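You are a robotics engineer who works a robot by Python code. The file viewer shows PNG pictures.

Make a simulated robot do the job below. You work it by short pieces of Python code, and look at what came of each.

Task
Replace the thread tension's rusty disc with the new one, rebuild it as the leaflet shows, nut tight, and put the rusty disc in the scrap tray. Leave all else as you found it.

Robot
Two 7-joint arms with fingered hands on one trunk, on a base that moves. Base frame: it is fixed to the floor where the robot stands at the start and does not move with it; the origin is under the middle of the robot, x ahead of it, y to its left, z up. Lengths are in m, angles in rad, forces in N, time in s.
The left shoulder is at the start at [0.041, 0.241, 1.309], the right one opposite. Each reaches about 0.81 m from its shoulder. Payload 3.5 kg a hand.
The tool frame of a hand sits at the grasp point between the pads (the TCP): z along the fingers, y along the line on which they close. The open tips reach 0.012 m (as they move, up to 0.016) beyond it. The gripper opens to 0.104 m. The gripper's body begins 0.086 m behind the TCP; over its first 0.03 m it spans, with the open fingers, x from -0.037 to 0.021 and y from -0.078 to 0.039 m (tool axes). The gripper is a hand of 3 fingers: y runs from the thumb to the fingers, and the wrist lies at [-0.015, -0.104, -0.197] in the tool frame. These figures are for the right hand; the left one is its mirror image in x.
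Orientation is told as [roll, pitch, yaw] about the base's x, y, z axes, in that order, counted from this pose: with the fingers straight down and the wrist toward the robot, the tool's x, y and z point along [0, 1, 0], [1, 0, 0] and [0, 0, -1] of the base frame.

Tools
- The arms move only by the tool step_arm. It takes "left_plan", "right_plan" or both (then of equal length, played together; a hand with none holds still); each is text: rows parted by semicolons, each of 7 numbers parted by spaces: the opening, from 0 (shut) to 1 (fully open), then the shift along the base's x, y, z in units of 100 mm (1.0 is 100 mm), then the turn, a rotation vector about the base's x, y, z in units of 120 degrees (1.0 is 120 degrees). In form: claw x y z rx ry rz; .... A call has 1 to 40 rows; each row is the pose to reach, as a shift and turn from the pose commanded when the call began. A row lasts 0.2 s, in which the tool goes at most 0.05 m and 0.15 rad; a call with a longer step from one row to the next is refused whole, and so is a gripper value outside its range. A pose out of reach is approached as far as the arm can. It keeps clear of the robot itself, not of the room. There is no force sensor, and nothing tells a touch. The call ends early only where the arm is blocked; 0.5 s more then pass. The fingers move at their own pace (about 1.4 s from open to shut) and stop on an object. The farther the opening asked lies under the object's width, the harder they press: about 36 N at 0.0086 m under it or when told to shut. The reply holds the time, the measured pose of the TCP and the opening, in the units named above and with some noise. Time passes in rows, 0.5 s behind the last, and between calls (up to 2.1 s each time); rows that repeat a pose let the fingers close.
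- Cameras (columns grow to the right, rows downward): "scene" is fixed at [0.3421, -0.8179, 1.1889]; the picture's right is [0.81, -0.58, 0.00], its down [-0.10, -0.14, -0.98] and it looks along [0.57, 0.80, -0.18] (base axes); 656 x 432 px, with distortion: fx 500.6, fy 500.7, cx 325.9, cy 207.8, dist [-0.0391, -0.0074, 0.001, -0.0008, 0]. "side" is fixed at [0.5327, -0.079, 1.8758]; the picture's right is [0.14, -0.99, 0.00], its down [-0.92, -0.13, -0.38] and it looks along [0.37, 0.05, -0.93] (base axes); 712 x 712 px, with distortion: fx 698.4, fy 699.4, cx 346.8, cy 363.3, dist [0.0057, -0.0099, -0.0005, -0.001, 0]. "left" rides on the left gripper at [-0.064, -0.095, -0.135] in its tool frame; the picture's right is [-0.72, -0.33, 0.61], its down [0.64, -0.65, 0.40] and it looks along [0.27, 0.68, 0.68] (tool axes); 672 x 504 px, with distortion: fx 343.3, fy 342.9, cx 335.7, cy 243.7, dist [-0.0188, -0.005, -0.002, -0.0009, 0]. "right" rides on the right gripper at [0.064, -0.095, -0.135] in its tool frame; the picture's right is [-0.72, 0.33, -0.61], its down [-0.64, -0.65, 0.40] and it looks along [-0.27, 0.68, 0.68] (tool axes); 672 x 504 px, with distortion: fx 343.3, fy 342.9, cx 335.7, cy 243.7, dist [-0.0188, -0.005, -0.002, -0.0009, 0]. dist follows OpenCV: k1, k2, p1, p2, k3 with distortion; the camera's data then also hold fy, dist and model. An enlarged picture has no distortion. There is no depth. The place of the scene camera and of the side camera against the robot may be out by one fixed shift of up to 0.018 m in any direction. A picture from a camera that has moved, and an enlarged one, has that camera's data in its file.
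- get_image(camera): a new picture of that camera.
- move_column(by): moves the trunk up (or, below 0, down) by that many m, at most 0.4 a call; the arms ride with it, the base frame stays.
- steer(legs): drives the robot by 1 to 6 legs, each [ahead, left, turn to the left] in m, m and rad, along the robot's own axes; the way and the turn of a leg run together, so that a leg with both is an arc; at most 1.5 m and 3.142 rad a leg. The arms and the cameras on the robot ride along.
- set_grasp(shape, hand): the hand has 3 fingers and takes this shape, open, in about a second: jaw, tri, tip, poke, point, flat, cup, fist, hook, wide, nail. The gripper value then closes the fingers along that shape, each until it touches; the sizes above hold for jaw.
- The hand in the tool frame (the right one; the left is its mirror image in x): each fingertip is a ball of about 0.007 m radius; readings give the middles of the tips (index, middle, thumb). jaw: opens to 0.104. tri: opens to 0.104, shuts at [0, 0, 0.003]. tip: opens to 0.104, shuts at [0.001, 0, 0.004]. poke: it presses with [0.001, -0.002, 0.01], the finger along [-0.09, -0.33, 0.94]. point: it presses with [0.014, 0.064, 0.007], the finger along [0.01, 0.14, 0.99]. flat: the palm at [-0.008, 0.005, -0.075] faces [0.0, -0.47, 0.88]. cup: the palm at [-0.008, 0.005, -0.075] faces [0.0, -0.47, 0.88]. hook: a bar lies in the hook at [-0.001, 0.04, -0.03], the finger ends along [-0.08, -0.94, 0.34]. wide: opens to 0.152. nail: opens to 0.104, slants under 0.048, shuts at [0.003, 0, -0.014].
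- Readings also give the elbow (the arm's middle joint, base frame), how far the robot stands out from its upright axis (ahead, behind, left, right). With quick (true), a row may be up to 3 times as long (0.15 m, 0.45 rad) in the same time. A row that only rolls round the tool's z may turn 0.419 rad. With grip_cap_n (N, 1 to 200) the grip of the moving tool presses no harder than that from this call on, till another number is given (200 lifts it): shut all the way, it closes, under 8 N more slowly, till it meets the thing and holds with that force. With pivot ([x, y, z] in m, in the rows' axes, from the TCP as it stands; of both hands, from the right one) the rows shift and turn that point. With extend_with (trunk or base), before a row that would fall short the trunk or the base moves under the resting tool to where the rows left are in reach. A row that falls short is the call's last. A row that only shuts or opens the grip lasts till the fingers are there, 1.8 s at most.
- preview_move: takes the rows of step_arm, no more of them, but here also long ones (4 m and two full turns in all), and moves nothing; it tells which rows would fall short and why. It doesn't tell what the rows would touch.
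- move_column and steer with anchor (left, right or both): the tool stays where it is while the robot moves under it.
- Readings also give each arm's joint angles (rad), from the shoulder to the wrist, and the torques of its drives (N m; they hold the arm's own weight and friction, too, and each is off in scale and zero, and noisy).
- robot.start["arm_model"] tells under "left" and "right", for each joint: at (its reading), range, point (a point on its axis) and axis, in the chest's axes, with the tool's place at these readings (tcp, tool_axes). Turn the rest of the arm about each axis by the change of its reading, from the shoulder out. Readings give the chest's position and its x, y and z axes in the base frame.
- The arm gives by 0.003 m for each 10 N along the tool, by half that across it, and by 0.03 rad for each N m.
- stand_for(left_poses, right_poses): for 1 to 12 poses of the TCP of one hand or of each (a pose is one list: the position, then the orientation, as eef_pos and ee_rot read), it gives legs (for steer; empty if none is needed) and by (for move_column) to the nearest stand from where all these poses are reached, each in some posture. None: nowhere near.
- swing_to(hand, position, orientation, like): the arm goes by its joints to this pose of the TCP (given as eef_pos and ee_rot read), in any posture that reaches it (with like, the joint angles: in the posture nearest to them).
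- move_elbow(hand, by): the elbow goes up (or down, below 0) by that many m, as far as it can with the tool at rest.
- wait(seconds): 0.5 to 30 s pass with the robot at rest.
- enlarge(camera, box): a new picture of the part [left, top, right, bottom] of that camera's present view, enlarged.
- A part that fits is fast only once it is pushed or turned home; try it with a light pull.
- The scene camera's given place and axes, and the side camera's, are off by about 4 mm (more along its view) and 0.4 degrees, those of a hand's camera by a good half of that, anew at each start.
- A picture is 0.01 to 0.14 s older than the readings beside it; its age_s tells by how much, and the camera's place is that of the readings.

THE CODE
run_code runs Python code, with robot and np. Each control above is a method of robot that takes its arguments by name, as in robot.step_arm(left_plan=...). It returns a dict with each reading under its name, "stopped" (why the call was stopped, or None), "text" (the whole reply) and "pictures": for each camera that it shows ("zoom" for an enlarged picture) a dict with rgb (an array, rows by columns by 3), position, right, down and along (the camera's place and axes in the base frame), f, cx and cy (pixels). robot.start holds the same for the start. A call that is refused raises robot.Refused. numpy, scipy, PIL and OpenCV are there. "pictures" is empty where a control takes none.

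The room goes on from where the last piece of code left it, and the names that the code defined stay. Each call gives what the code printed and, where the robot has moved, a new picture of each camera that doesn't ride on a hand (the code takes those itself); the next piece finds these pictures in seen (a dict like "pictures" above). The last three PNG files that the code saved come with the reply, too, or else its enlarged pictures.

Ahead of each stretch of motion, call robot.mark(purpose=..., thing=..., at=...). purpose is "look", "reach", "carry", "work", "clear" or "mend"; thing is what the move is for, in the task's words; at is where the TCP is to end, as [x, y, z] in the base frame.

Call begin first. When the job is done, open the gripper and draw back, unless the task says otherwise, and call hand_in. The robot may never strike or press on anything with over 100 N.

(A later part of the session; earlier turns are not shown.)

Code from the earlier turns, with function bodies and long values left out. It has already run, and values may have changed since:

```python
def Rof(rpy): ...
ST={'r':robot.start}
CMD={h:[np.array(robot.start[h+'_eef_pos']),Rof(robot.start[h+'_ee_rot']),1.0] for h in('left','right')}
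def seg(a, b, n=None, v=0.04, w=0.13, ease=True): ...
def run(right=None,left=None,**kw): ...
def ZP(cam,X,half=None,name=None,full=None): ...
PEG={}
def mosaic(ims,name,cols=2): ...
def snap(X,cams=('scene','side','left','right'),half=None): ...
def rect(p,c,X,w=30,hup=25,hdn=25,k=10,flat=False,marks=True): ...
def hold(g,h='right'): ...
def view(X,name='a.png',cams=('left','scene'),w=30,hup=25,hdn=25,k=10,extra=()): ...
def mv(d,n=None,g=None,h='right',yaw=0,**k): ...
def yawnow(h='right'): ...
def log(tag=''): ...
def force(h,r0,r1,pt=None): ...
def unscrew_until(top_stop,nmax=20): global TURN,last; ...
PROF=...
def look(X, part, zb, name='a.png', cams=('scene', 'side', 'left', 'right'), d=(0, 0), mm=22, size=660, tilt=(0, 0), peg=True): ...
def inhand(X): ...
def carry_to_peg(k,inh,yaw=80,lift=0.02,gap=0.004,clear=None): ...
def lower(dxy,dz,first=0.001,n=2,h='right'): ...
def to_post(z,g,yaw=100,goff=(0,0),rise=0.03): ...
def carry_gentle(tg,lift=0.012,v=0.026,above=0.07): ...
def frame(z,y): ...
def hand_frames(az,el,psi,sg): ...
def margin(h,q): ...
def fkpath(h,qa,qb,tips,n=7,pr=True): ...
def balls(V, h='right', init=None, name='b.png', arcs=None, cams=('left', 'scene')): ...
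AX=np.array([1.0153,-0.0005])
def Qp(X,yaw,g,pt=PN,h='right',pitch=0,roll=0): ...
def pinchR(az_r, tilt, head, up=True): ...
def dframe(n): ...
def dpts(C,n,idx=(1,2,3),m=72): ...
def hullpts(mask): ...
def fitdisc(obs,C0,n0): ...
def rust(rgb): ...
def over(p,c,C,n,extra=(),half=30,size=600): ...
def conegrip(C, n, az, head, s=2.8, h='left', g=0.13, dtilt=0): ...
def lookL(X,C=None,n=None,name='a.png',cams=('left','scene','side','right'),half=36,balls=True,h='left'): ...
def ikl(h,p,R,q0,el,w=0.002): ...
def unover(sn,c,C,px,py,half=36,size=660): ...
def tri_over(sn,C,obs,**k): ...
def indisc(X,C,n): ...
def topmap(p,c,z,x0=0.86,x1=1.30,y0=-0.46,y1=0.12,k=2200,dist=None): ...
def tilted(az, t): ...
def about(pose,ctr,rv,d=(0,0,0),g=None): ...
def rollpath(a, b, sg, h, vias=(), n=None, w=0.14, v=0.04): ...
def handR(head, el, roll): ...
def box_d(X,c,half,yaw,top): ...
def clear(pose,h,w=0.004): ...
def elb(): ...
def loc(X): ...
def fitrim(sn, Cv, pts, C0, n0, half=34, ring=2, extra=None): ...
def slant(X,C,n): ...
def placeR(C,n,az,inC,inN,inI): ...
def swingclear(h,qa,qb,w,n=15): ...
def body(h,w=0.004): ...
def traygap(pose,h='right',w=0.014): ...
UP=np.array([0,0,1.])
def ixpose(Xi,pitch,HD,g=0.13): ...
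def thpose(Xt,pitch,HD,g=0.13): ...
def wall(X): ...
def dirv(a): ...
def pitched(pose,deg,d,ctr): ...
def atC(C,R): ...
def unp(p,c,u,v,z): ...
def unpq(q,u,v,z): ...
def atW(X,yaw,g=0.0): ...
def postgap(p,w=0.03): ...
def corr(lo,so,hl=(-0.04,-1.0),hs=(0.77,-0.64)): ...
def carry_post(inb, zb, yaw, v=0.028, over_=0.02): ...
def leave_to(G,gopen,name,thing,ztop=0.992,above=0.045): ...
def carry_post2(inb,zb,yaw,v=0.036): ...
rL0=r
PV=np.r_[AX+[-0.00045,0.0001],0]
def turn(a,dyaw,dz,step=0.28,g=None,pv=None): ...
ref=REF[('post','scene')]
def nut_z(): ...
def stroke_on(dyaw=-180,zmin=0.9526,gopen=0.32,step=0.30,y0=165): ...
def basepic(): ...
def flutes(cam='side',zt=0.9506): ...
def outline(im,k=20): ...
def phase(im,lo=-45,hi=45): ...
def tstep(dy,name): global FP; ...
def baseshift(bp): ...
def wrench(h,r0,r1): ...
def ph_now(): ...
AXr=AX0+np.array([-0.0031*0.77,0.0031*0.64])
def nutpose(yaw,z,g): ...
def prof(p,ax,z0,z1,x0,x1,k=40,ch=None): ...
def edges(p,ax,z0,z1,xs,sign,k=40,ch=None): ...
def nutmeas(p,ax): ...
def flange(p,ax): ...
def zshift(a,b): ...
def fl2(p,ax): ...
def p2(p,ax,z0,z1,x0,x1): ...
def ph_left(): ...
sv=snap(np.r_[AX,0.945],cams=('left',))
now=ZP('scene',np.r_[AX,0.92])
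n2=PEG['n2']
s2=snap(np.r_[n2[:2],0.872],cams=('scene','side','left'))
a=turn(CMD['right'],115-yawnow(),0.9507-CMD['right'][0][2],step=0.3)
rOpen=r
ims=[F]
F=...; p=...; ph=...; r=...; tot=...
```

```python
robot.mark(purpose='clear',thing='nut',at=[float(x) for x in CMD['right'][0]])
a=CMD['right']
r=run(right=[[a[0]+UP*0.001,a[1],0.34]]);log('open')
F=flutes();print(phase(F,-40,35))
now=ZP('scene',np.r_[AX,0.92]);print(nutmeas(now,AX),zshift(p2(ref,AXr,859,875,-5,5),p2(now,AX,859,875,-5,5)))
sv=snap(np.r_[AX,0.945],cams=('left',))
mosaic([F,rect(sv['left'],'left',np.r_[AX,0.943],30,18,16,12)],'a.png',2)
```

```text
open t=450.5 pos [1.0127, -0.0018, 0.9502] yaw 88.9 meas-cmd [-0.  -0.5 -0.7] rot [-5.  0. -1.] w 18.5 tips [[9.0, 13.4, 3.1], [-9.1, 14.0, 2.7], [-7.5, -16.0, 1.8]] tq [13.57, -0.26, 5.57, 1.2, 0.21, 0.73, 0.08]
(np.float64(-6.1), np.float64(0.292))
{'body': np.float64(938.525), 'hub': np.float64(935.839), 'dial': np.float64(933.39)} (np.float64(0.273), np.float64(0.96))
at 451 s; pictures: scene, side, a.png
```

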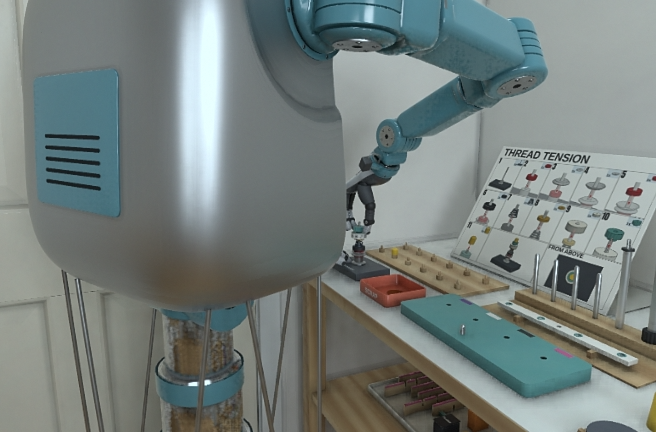

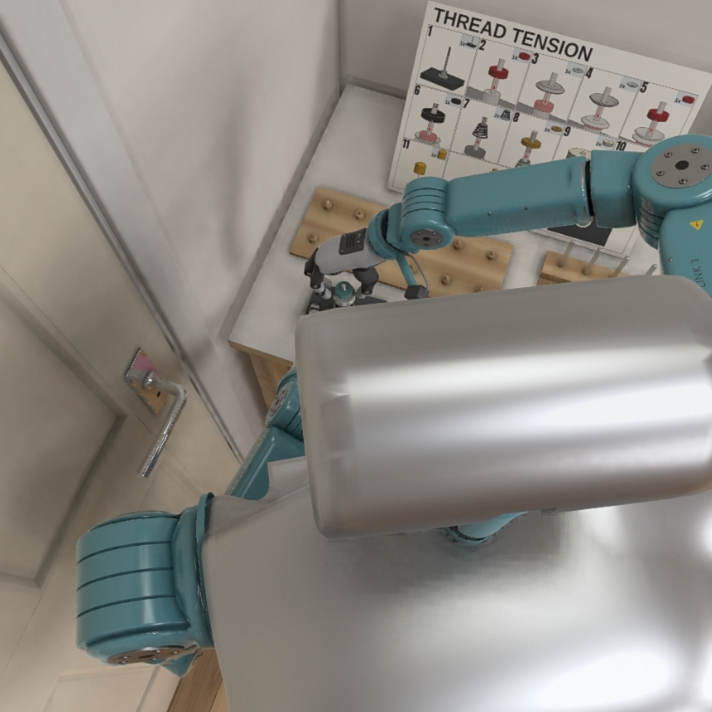

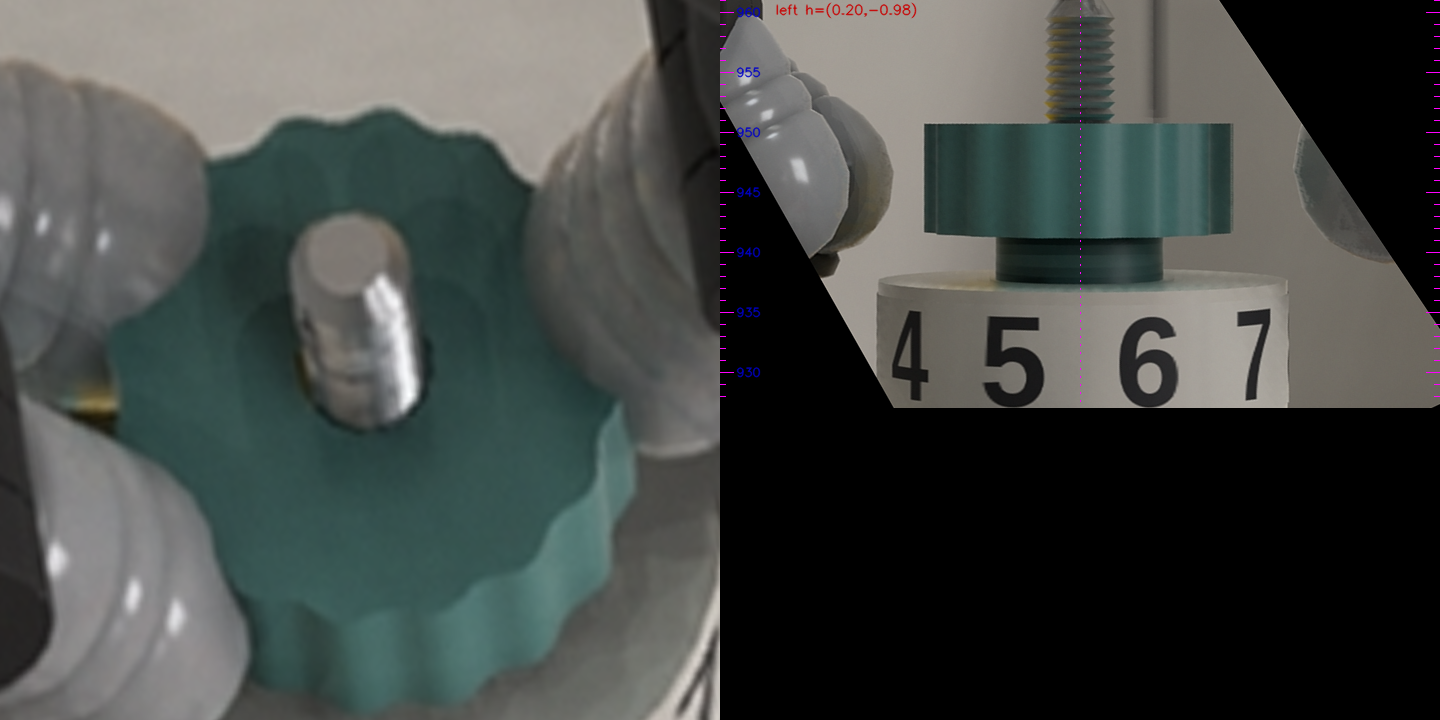

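```python
def nutpose2(yaw,z,g,off=(-0.0026,0.0007)):
    R=Rof(np.radians([0,0,yaw]));return [np.r_[PV[:2],z]-R@np.array([off[0],off[1],0]),R,g]
T=nutpose2(112,0.9507,0.34)
robot.mark(purpose='work',thing='nut (tighten it)',at=[float(x) for x in T[0]])
r=run(right=seg(CMD['right'],T,n=4));rOpen=r;log('open')
r=run(right=hold(0.0),grip_cap_n=17);log('grip17');F=flutes();p=phase(F,-30,40);print(p);ph=p[0];ims=[F];tot=0
for i in range(3):
    r=run(right=turn(CMD['right'],-16,-0.0004,step=0.3));log('t')
    F=flutes();y=yawnow();p=phase(F,max(y-138,-55),max(y-72,-12));bs=baseshift(basepic());d=(p[0]-ph-4)%22.5-22.5+4;tot+=d
    print('   phase',p,'turned',round(d,1),'base',bs,'wrench',wrench('right',rOpen,r)[0]);ims.append(F);ph=p[0]
    if max(abs(b[0]) for b in bs)>0.6 or (np.array(r['right_eef_pos'])-CMD['right'][0])[2]>0.0045 or r['right_fingertips'][2][0]<-0.0045 or (i>0 and d>-2.5): break
mosaic(ims,'a.png',2)
```

```text
open t=452.6 pos [1.0128, -0.0014, 0.9505] yaw 112.1 meas-cmd [ 0.1  0.6 -0.2] rot [-2. -4.  1.] w 33.9 tips [[8.7, 23.6, 4.0], [-8.8, 25.2, 3.7], [-0.6, -25.9, 2.5]] tq [14.11, 0.93, 5.11, 1.1, 0.35, 0.59, 0.05]
grip17 t=454.0 pos [1.0128, -0.0022, 0.9501] yaw 112.0 meas-cmd [ 0.1 -0.2 -0.6] rot [-2. -4. -1.] w 16.9 tips [[9.2, 15.0, 4.5], [-9.1, 16.3, 4.1], [-0.1, -16.8, 2.5]] tq [14.21, 0.5, 5.72, 1.09, 0.42, 0.76, 0.01]
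(np.float64(-5.8), np.float64(0.313))
t t=454.9 pos [1.0132, -0.0018, 0.9501] yaw 95.9 meas-cmd [ 0.9 -0.4 -0.2] rot [ 3.  2. -3.] w 16.5 tips [[8.3, 12.7, 3.4], [-8.5, 12.2, 2.8], [-2.7, -15.6, 2.2]] tq [13.07, -1.88, 5.5, 1.37, 0.56, 1.21, 0.06]
   phase (np.float64(8.7), np.float64(0.303)) turned -8.0 base [(0.0, 0.0), (0.0, 0.0), (0.0, 0.0)] wrench [ 0.53 -6.4   3.8   0.2  -0.13 -0.13]
t t=455.9 pos [1.0126, -0.0023, 0.953] yaw 79.9 meas-cmd [ 0.4 -1.7  3.1] rot [ 6. -5. -2.] w 13.8 tips [[12.2, 14.2, 3.7], [-9.7, 13.9, 4.4], [-4.5, -17.0, 1.6]] tq [10.05, -2.67, 4.43, 1.86, 0.36, 1.68, 0.19]
   phase (np.float64(4.6), np.float64(0.278)) turned -4.1 base [(-0.2, 0.2), (0.0, 0.2), (0.0, 0.2)] wrench [  1.11 -10.87  11.89  -0.17   0.01  -0.02]
t t=456.9 pos [1.0092, 0.0005, 0.9518] yaw 64.2 meas-cmd [-3.   0.4  2.3] rot [12.  1.  3.] w 1.4 tips [[9.8, 5.6, 5.1], [-12.0, 16.3, 6.0], [-8.1, -15.8, 4.7]] tq [13.49, 2.39, 5.18, -1.68, -0.86, -0.13, -0.12]
   phase (np.float64(3.6), np.float64(0.017)) turned -1.0 base [(-0.2, 0.2), (0.0, 0.2), (-0.2, 0.0)] wrench [-6.12 -4.56  6.1  -0.01  0.41  0.19]
at 457 s; pictures: scene, side, a.png
```

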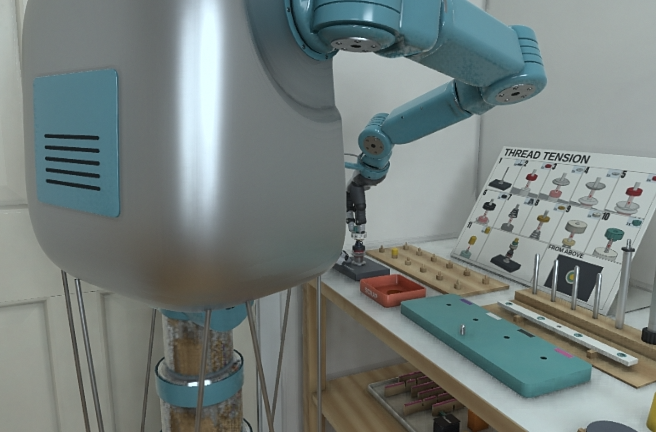

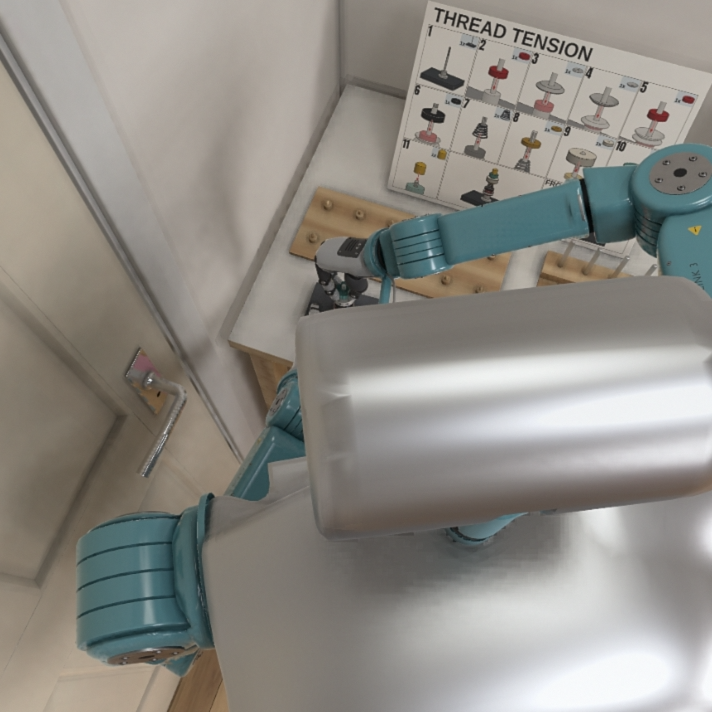

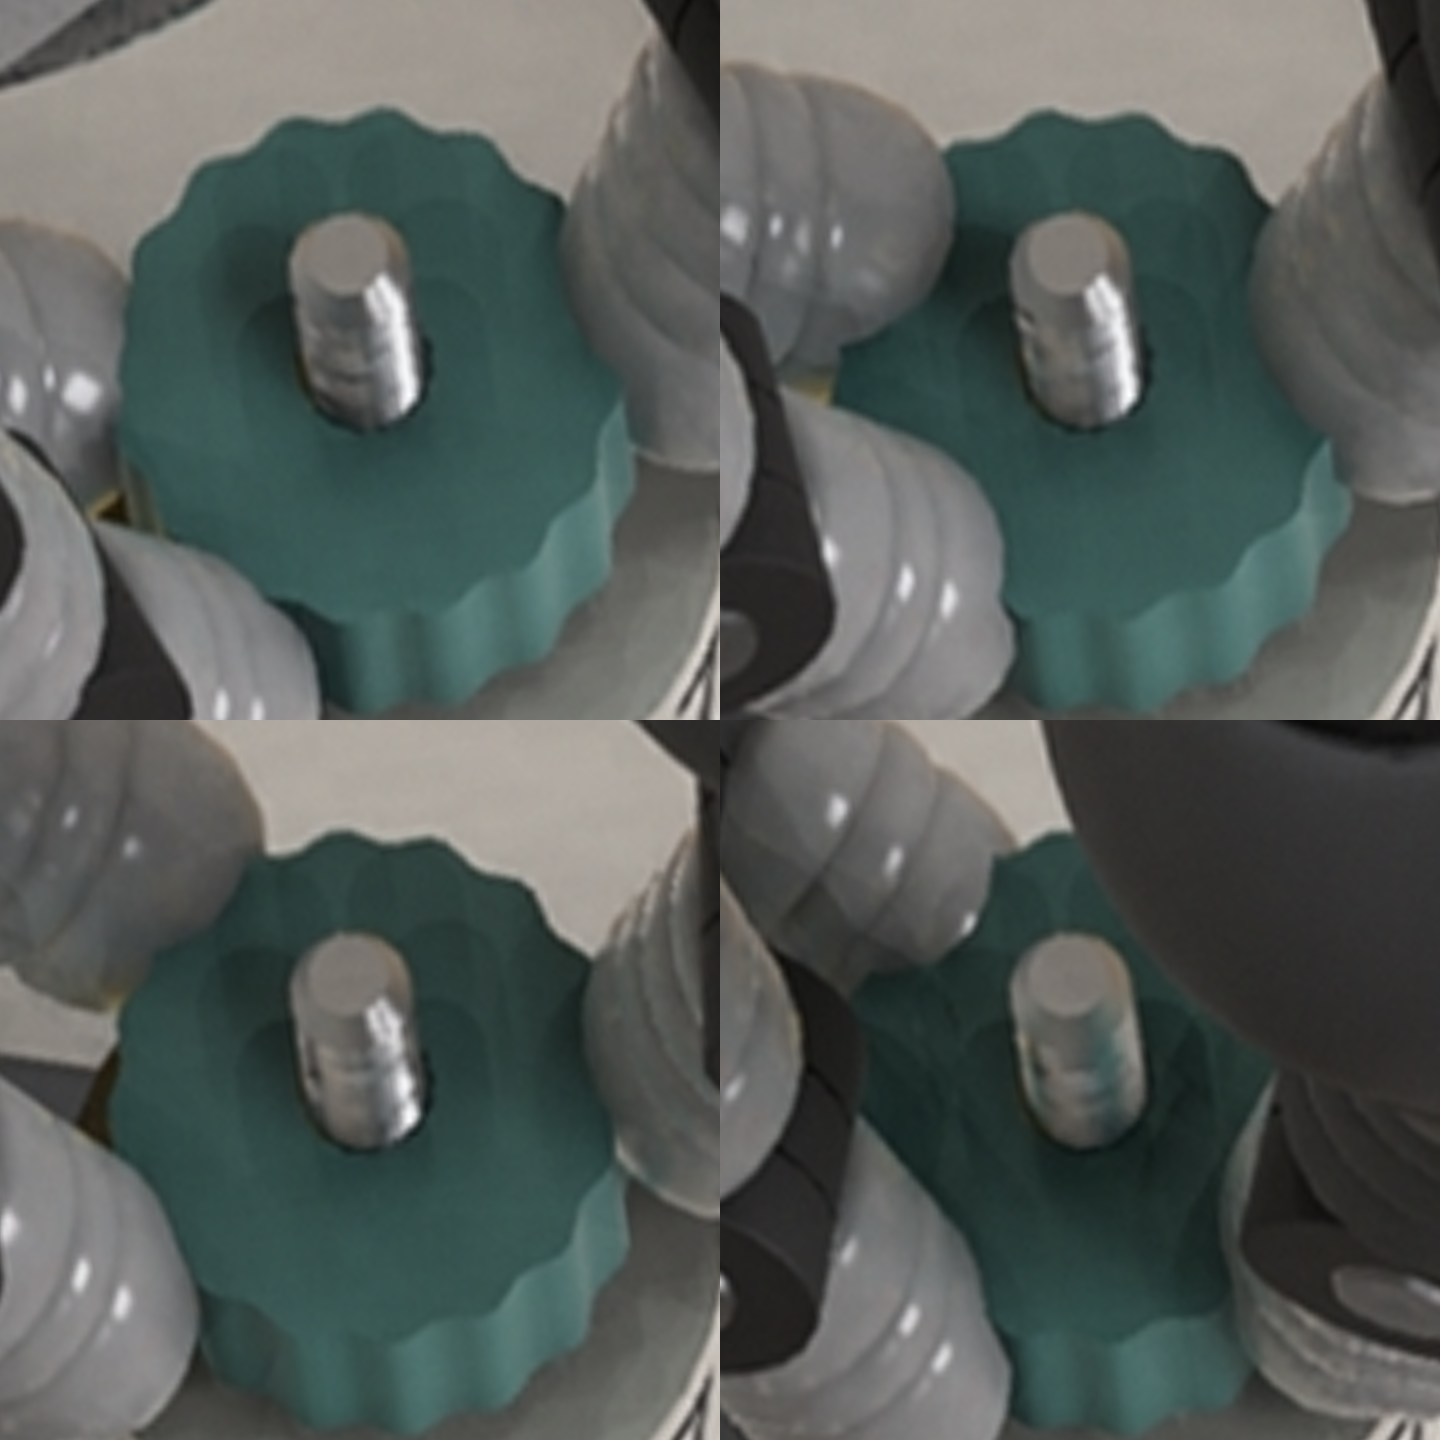

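```python
a=CMD['right']
robot.mark(purpose='clear',thing='nut',at=[float(x) for x in a[0]+UP*0.004])
r=run(right=[[a[0]+UP*0.004,a[1],0.34]]);log('open')
CP=np.r_[n2[:2]+[0.0003,-0.0003],0.865]
Gc=[np.r_[CP[:2]+[-0.0018,-0.0008],0.8785],Rof(np.radians([0,0,80])),0.28]
o,path=leave_to(Gc,0.34,'nut','cap',above=0.045)
print([np.round([np.linalg.norm(p[0][:2]-AX)*1000,p[0][2]*1000-15-961],0).tolist() for p in path])
robot.mark(purpose='reach',thing='cap',at=[float(x) for x in Gc[0]])
r=run(right=path);log('pre')
F=flutes();print(phase(F,-45,45))
now=ZP('scene',np.r_[AX,0.92]);print(nutmeas(now,AX),zshift(p2(ref,AXr,859,875,-5,5),p2(now,AX,859,875,-5,5)))
s2=snap(np.r_[CP[:2],0.872],cams=('scene','side','right'))
mosaic([F,rect(s2['scene'],'scene',np.r_[CP[:2],0.872],30,22,16,12),rect(s2['side'],'side',np.r_[CP[:2],0.872],34,26,26,10,flat=True),s2['right']],'a.png',2)
```

```text
open t=457.7 pos [1.0119, 0.0007, 0.9544] yaw 64.2 meas-cmd [-0.3  0.6  0.9] rot [3. 1. 3.] w 29.4 tips [[8.6, 23.5, 4.3], [-7.9, 23.8, 4.3], [-1.0, -25.0, 2.9]] tq [13.77, 0.11, 5.49, 0.65, -0.09, 0.55, -0.03]
[[3.0, -6.0], [16.0, 17.0], [55.0, 7.0], [87.0, -17.0], [113.0, -48.0], [121.0, -81.0], [121.0, -98.0]]
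pre t=459.6 pos [1.1389, 0.0154, 0.8756] yaw 80.0 meas-cmd [ 3.1  1.7 -2.9] rot [ 1. -2.  1.] w 29.8 tips [[9.4, 21.7, 3.1], [-8.2, 21.4, 4.5], [0.0, -23.4, 2.7]] tq [14.92, -0.84, 3.3, 1.07, 0.4, 0.52, 0.04]
(np.float64(5.1), np.float64(0.305))
{'body': np.float64(938.501), 'hub': np.float64(935.596), 'dial': np.float64(933.38)} (np.float64(0.308), np.float64(0.97))
at 460 s; pictures: scene, side, a.png
```

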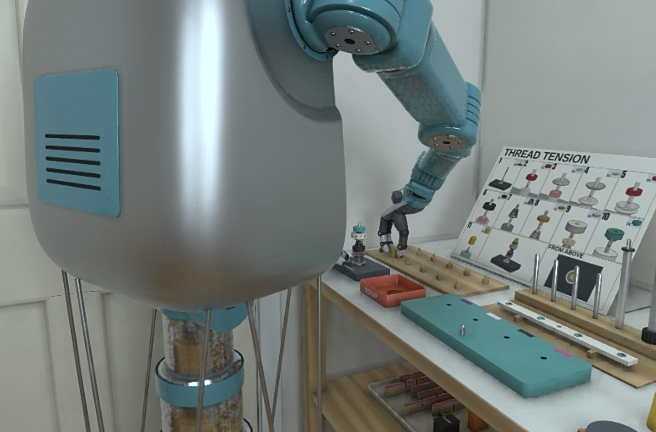

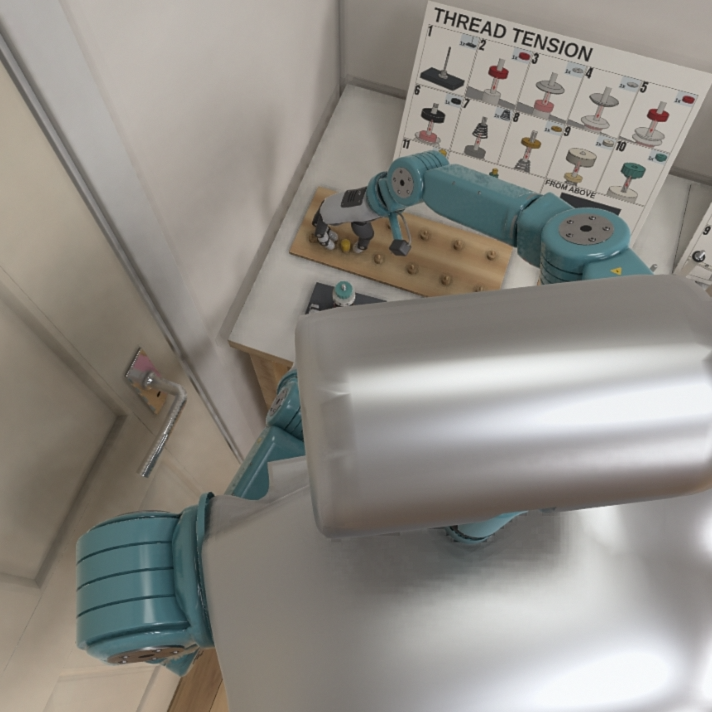

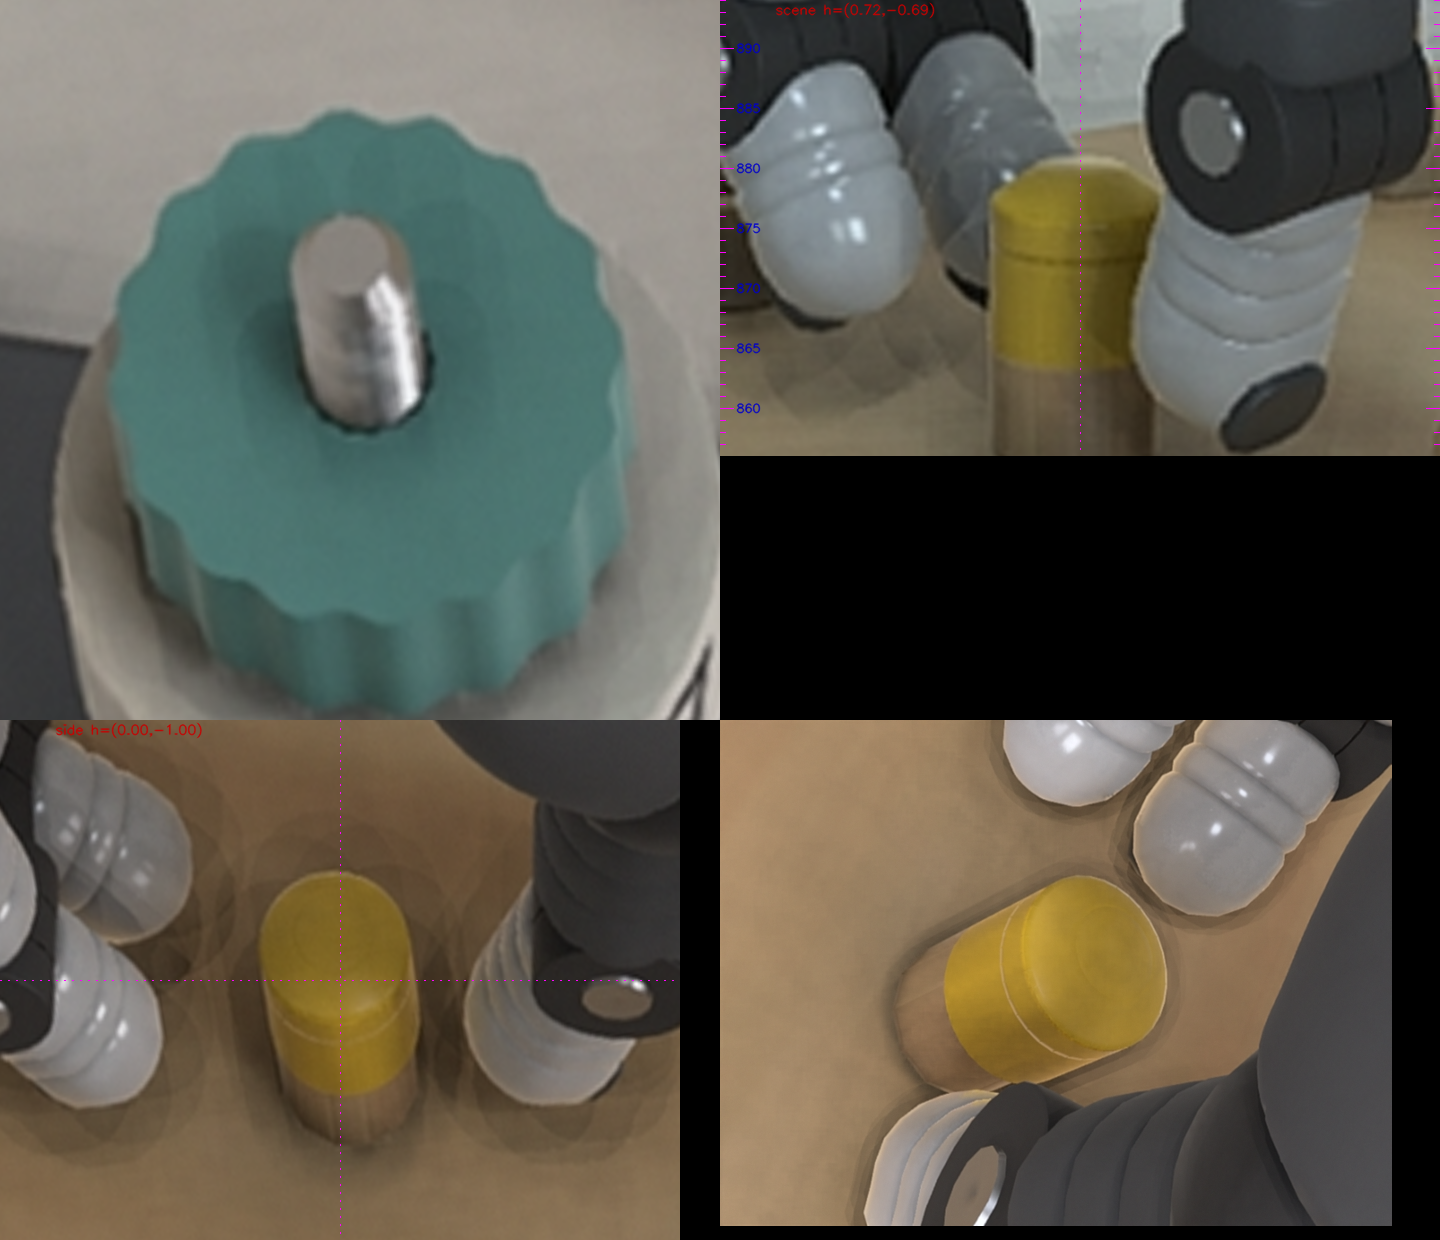

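```python
a=mv([-0.0005,-0.003,0.0006],n=1);a+=[[a[-1][0],a[-1][1],0.0]]
r=run(right=a,grip_cap_n=8);log('grip')
robot.mark(purpose='carry',thing='cap',at=[float(AX[0]),float(AX[1]),0.966])
c0=CMD['right']
r=run(right=[[c0[0]+UP*z,c0[1],0.0] for z in(0.003,0.010,0.017)]);log('up')
s2=snap(np.r_[CP[:2],0.886],cams=('scene','side','right','left'))
mosaic([rect(s2['left'],'left',np.r_[CP[:2],0.885],30,22,20,12),rect(s2['scene'],'scene',np.r_[CP[:2],0.885],30,22,20,12),rect(s2['side'],'side',np.r_[CP[:2],0.888],34,26,26,10,flat=True),s2['right']],'a.png',2)
```

```text
grip t=461.5 pos [1.1376, 0.0118, 0.8775] yaw 80.0 meas-cmd [ 2.3  1.1 -1.6] rot [ 1. -2.  1.] w 8.4 tips [[9.0, 11.4, 3.0], [-9.1, 9.1, 3.6], [-0.1, -10.1, 1.8]] tq [15.19, -0.32, 3.32, 1.05, 0.37, 0.33, 0.05]
up t=462.7 pos [1.1365, 0.0102, 0.8945] yaw 80.0 meas-cmd [ 1.2 -0.5 -1.6] rot [ 1. -2.  1.] w 8.1 tips [[7.7, 10.6, 2.7], [-8.1, 7.6, 3.6], [-0.1, -10.1, 1.8]] tq [15.14, -0.54, 4.01, 0.62, 0.44, 0.5, -0.04]
at 463 s; pictures: scene, side, a.png
```

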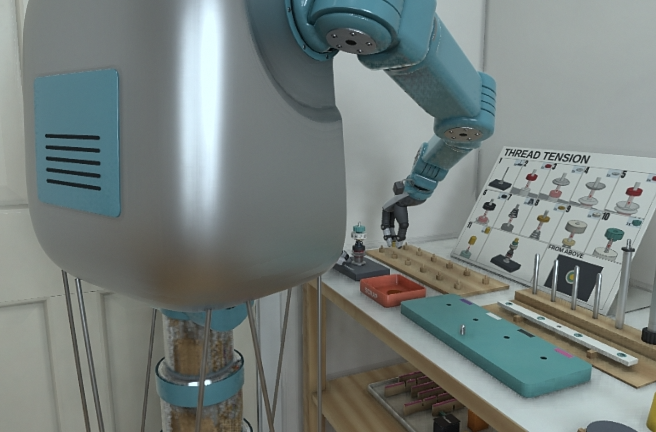

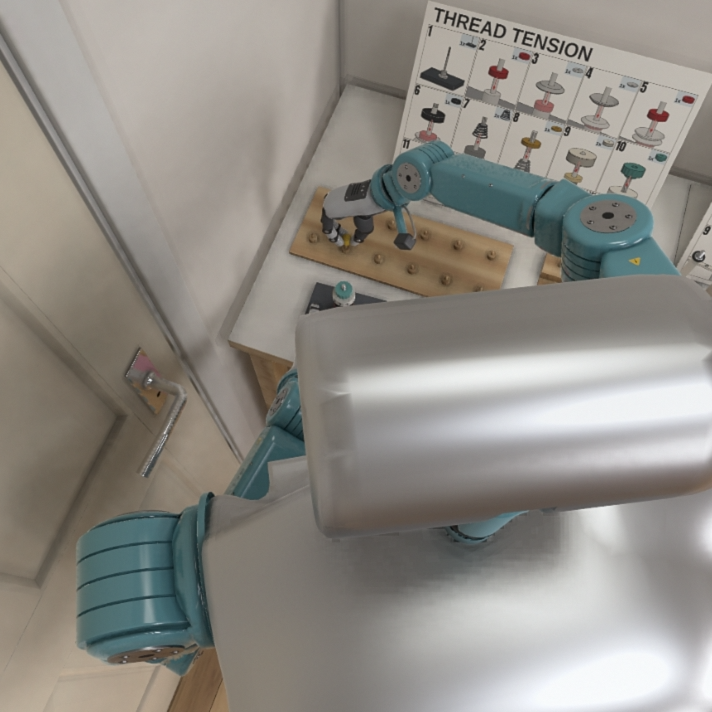

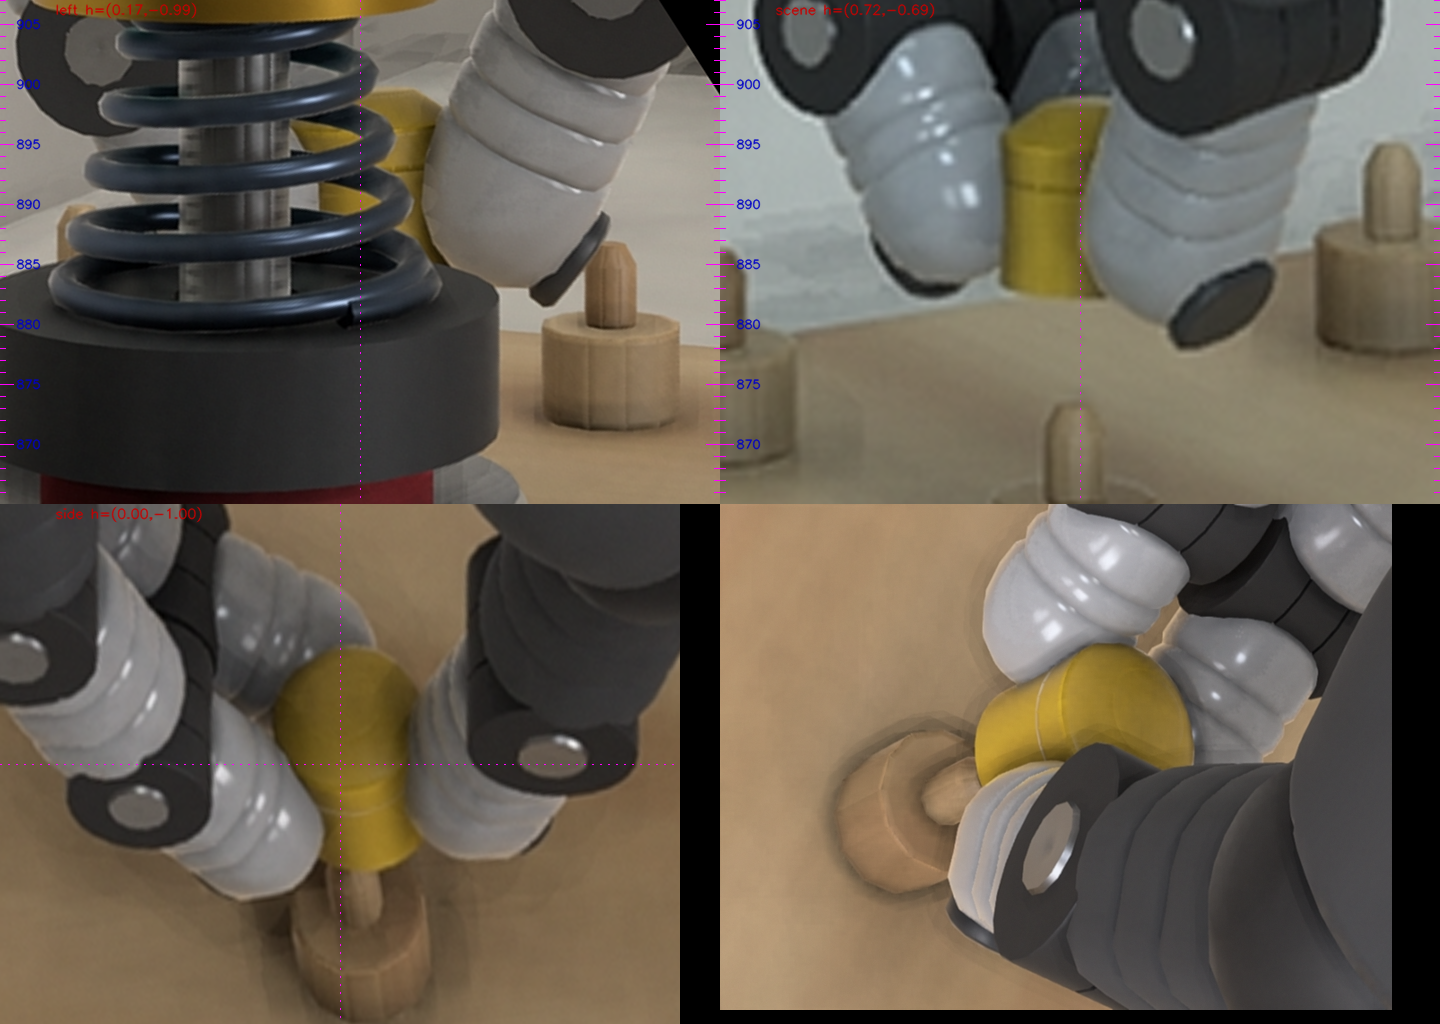

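```python
path,T=carry_post2([0.0007,0.0030,-0.0116],0.9648,105,v=0.036)
print([np.round([np.linalg.norm(p[0][:2]-AX)*1000,p[0][2]*1000-14-961],0).tolist() for p in path])
r=run(right=path);log('hover')
sv=view(np.r_[AX,0.967],'a.png',cams=('left','scene'),w=20,hup=18,hdn=14,k=17,extra=('side','right'))
```

```text
[[120.0, -65.0], [108.0, -37.0], [86.0, -9.0], [60.0, 15.0], [27.0, 27.0], [3.0, 20.0], [3.0, 5.0], [3.0, 1.0]]
hover t=464.8 pos [1.0166, -0.0045, 0.9777] yaw 105.0 meas-cmd [ 0.7 -1.   1.3] rot [ 2. -4.  0.] w 4.5 tips [[8.5, 9.8, 4.2], [-9.0, 6.8, 3.7], [-0.1, -9.7, 3.2]] tq [13.83, 0.17, 5.82, 0.71, 0.44, 0.51, -0.02]
at 465 s; pictures: scene, side, a.png
```

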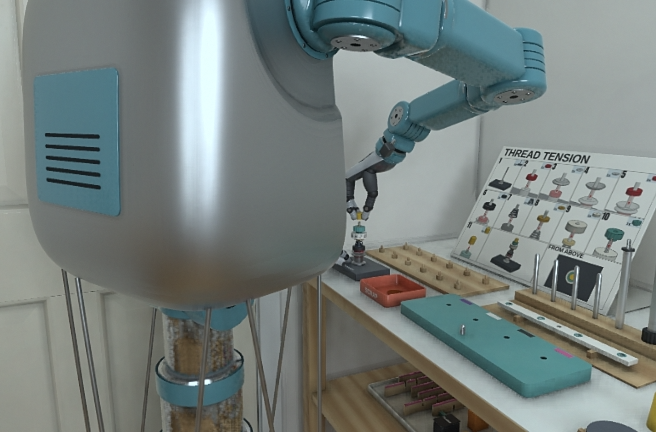

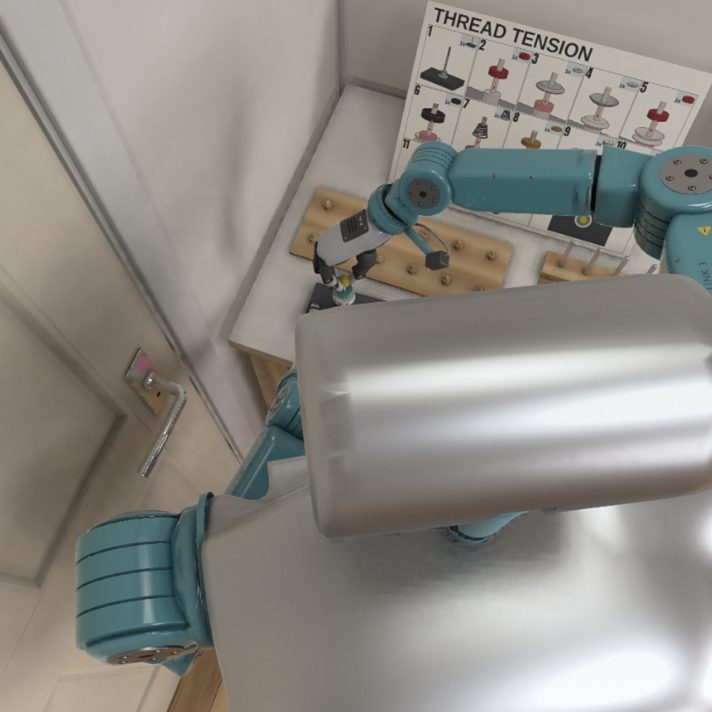

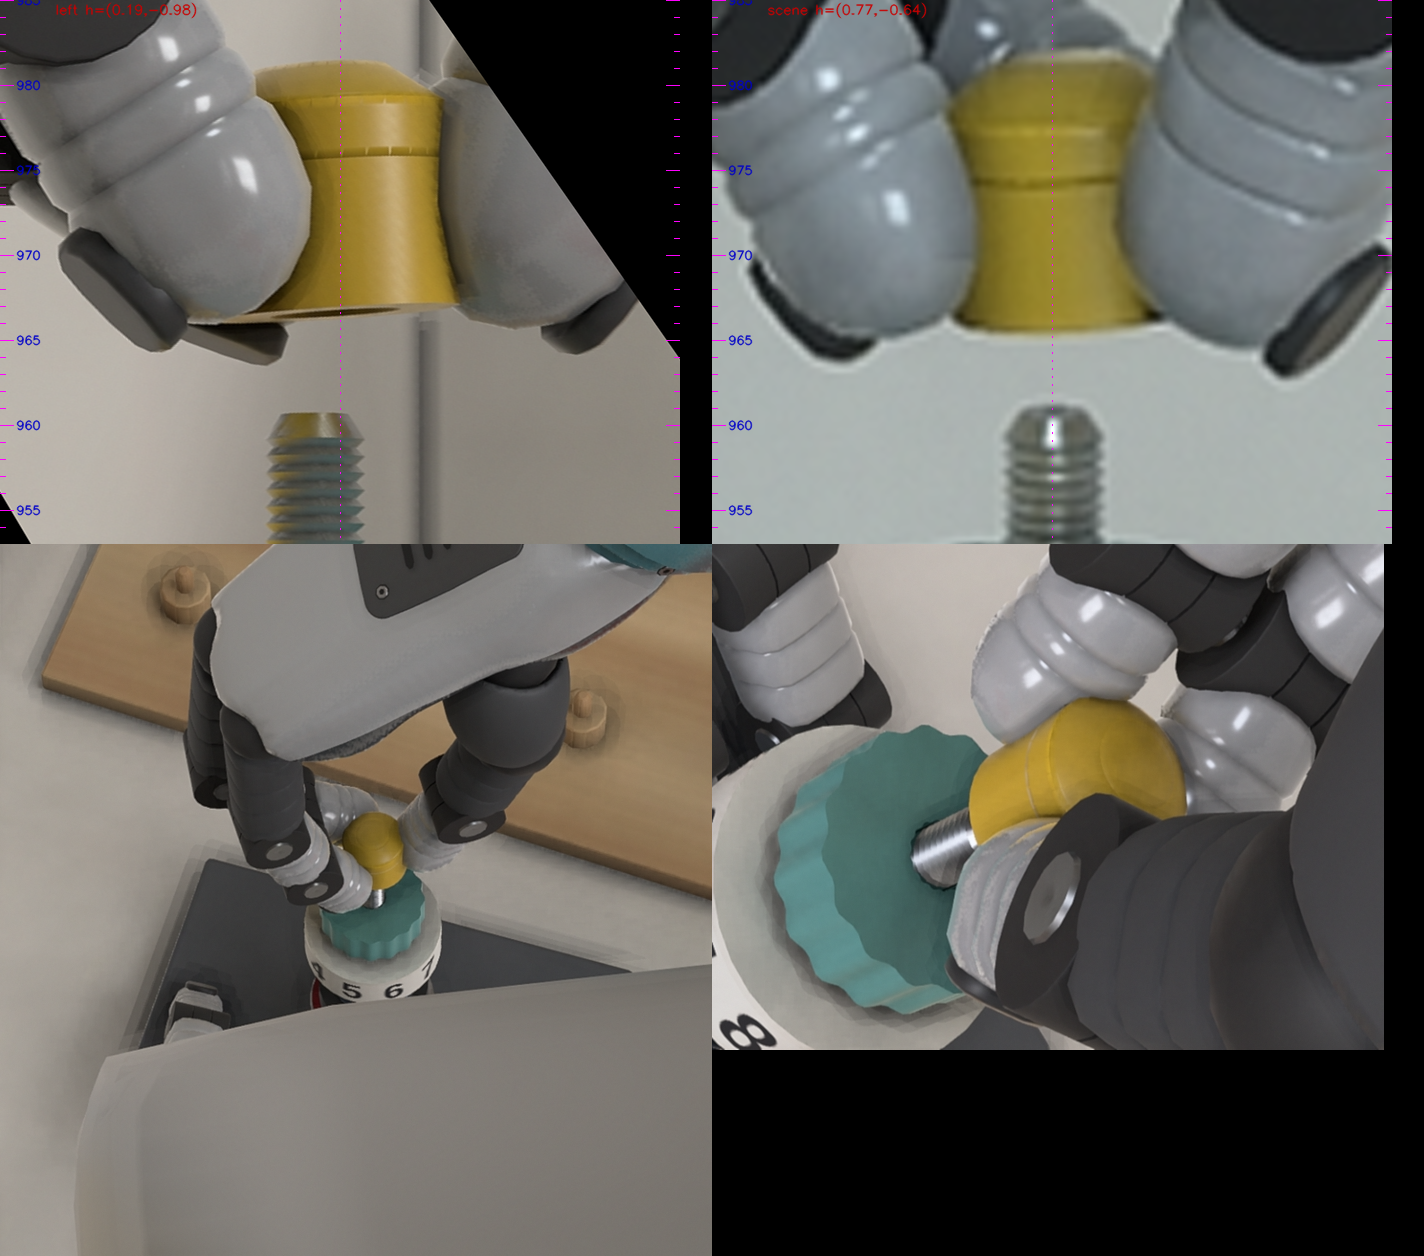

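```python
c0=CMD['right'];Cb=np.r_[AX+[0.0004,-0.0006],0.9668]
T1=about(c0,Cb,np.radians([4.4,-1.6,0]),[-0.0003,0.0005,-0.004])
r=run(right=seg(c0,T1,n=3));log('hover2')
sv=view(np.r_[AX,0.965],'a.png',cams=('left','scene'),w=20,hup=18,hdn=14,k=17)
```

```text
hover2 t=465.9 pos [1.0143, -0.0047, 0.9732] yaw 105.1 meas-cmd [-1.1 -1.   1. ] rot [-0. -3. -0.] w 4.5 tips [[8.5, 9.8, 4.2], [-9.0, 6.8, 3.7], [-0.1, -9.7, 3.2]] tq [13.68, 1.1, 5.46, 1.18, 0.27, 0.74, 0.05]
at 466 s; pictures: scene, side, a.png
```

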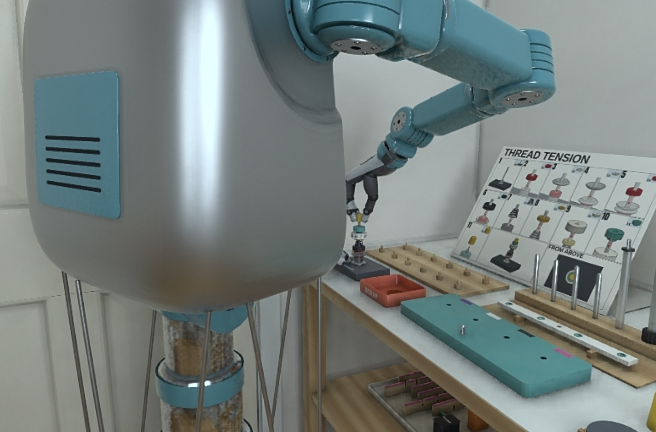

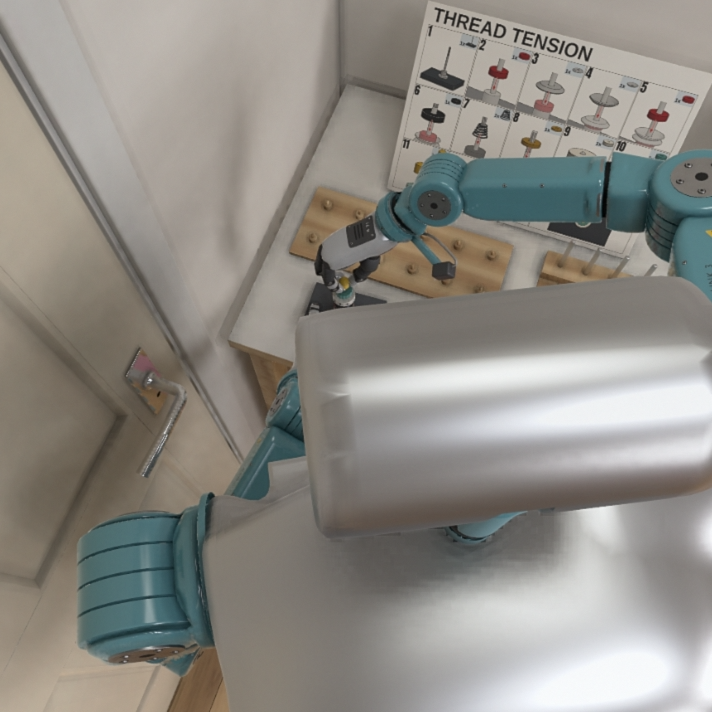

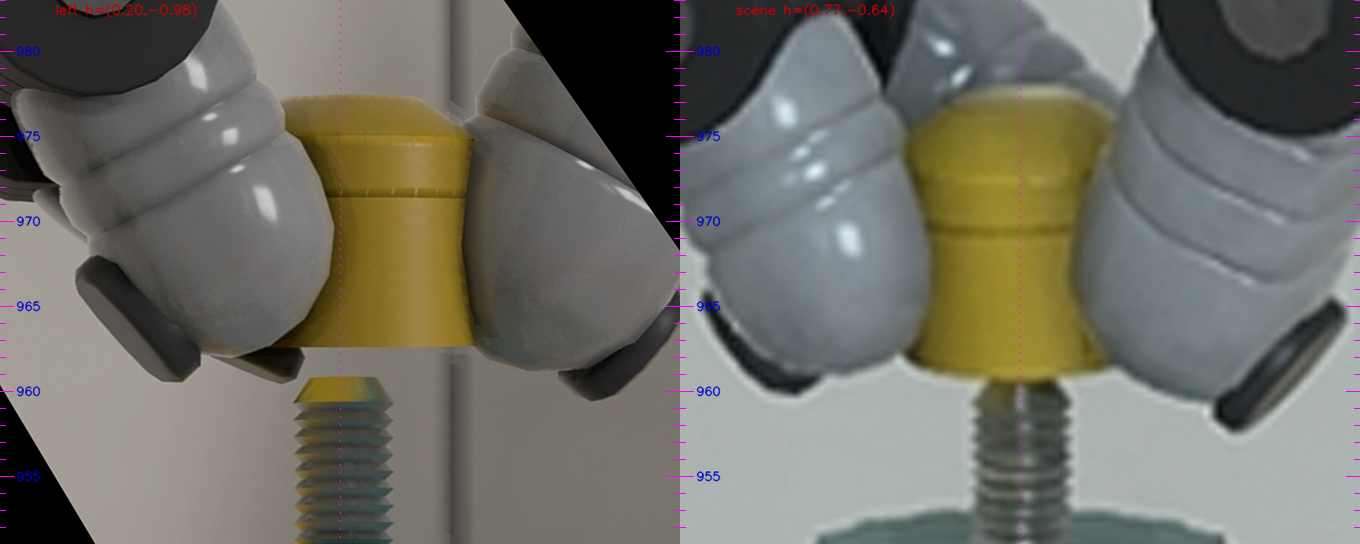

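```python
PROF['cap2']=[(0.0042,0.0148),(0.0075,0.0123),(0.0075,0.0),(0.0075,0.009)]
sn=look(AX,'cap2',0.9626,'a.png',mm=16,size=700)
print(ST['r']['left_eef_pos'],force('left',rL0,ST['r']),baseshift(basepic()))
```

```text
[0.9107, 0.0419, 0.8398] [ 5.9344 -2.1557 14.7533] [(-0.2, 0.0), (0.0, 0.2), (-0.2, 0.0)]
at 466 s; pictures: a.png
```

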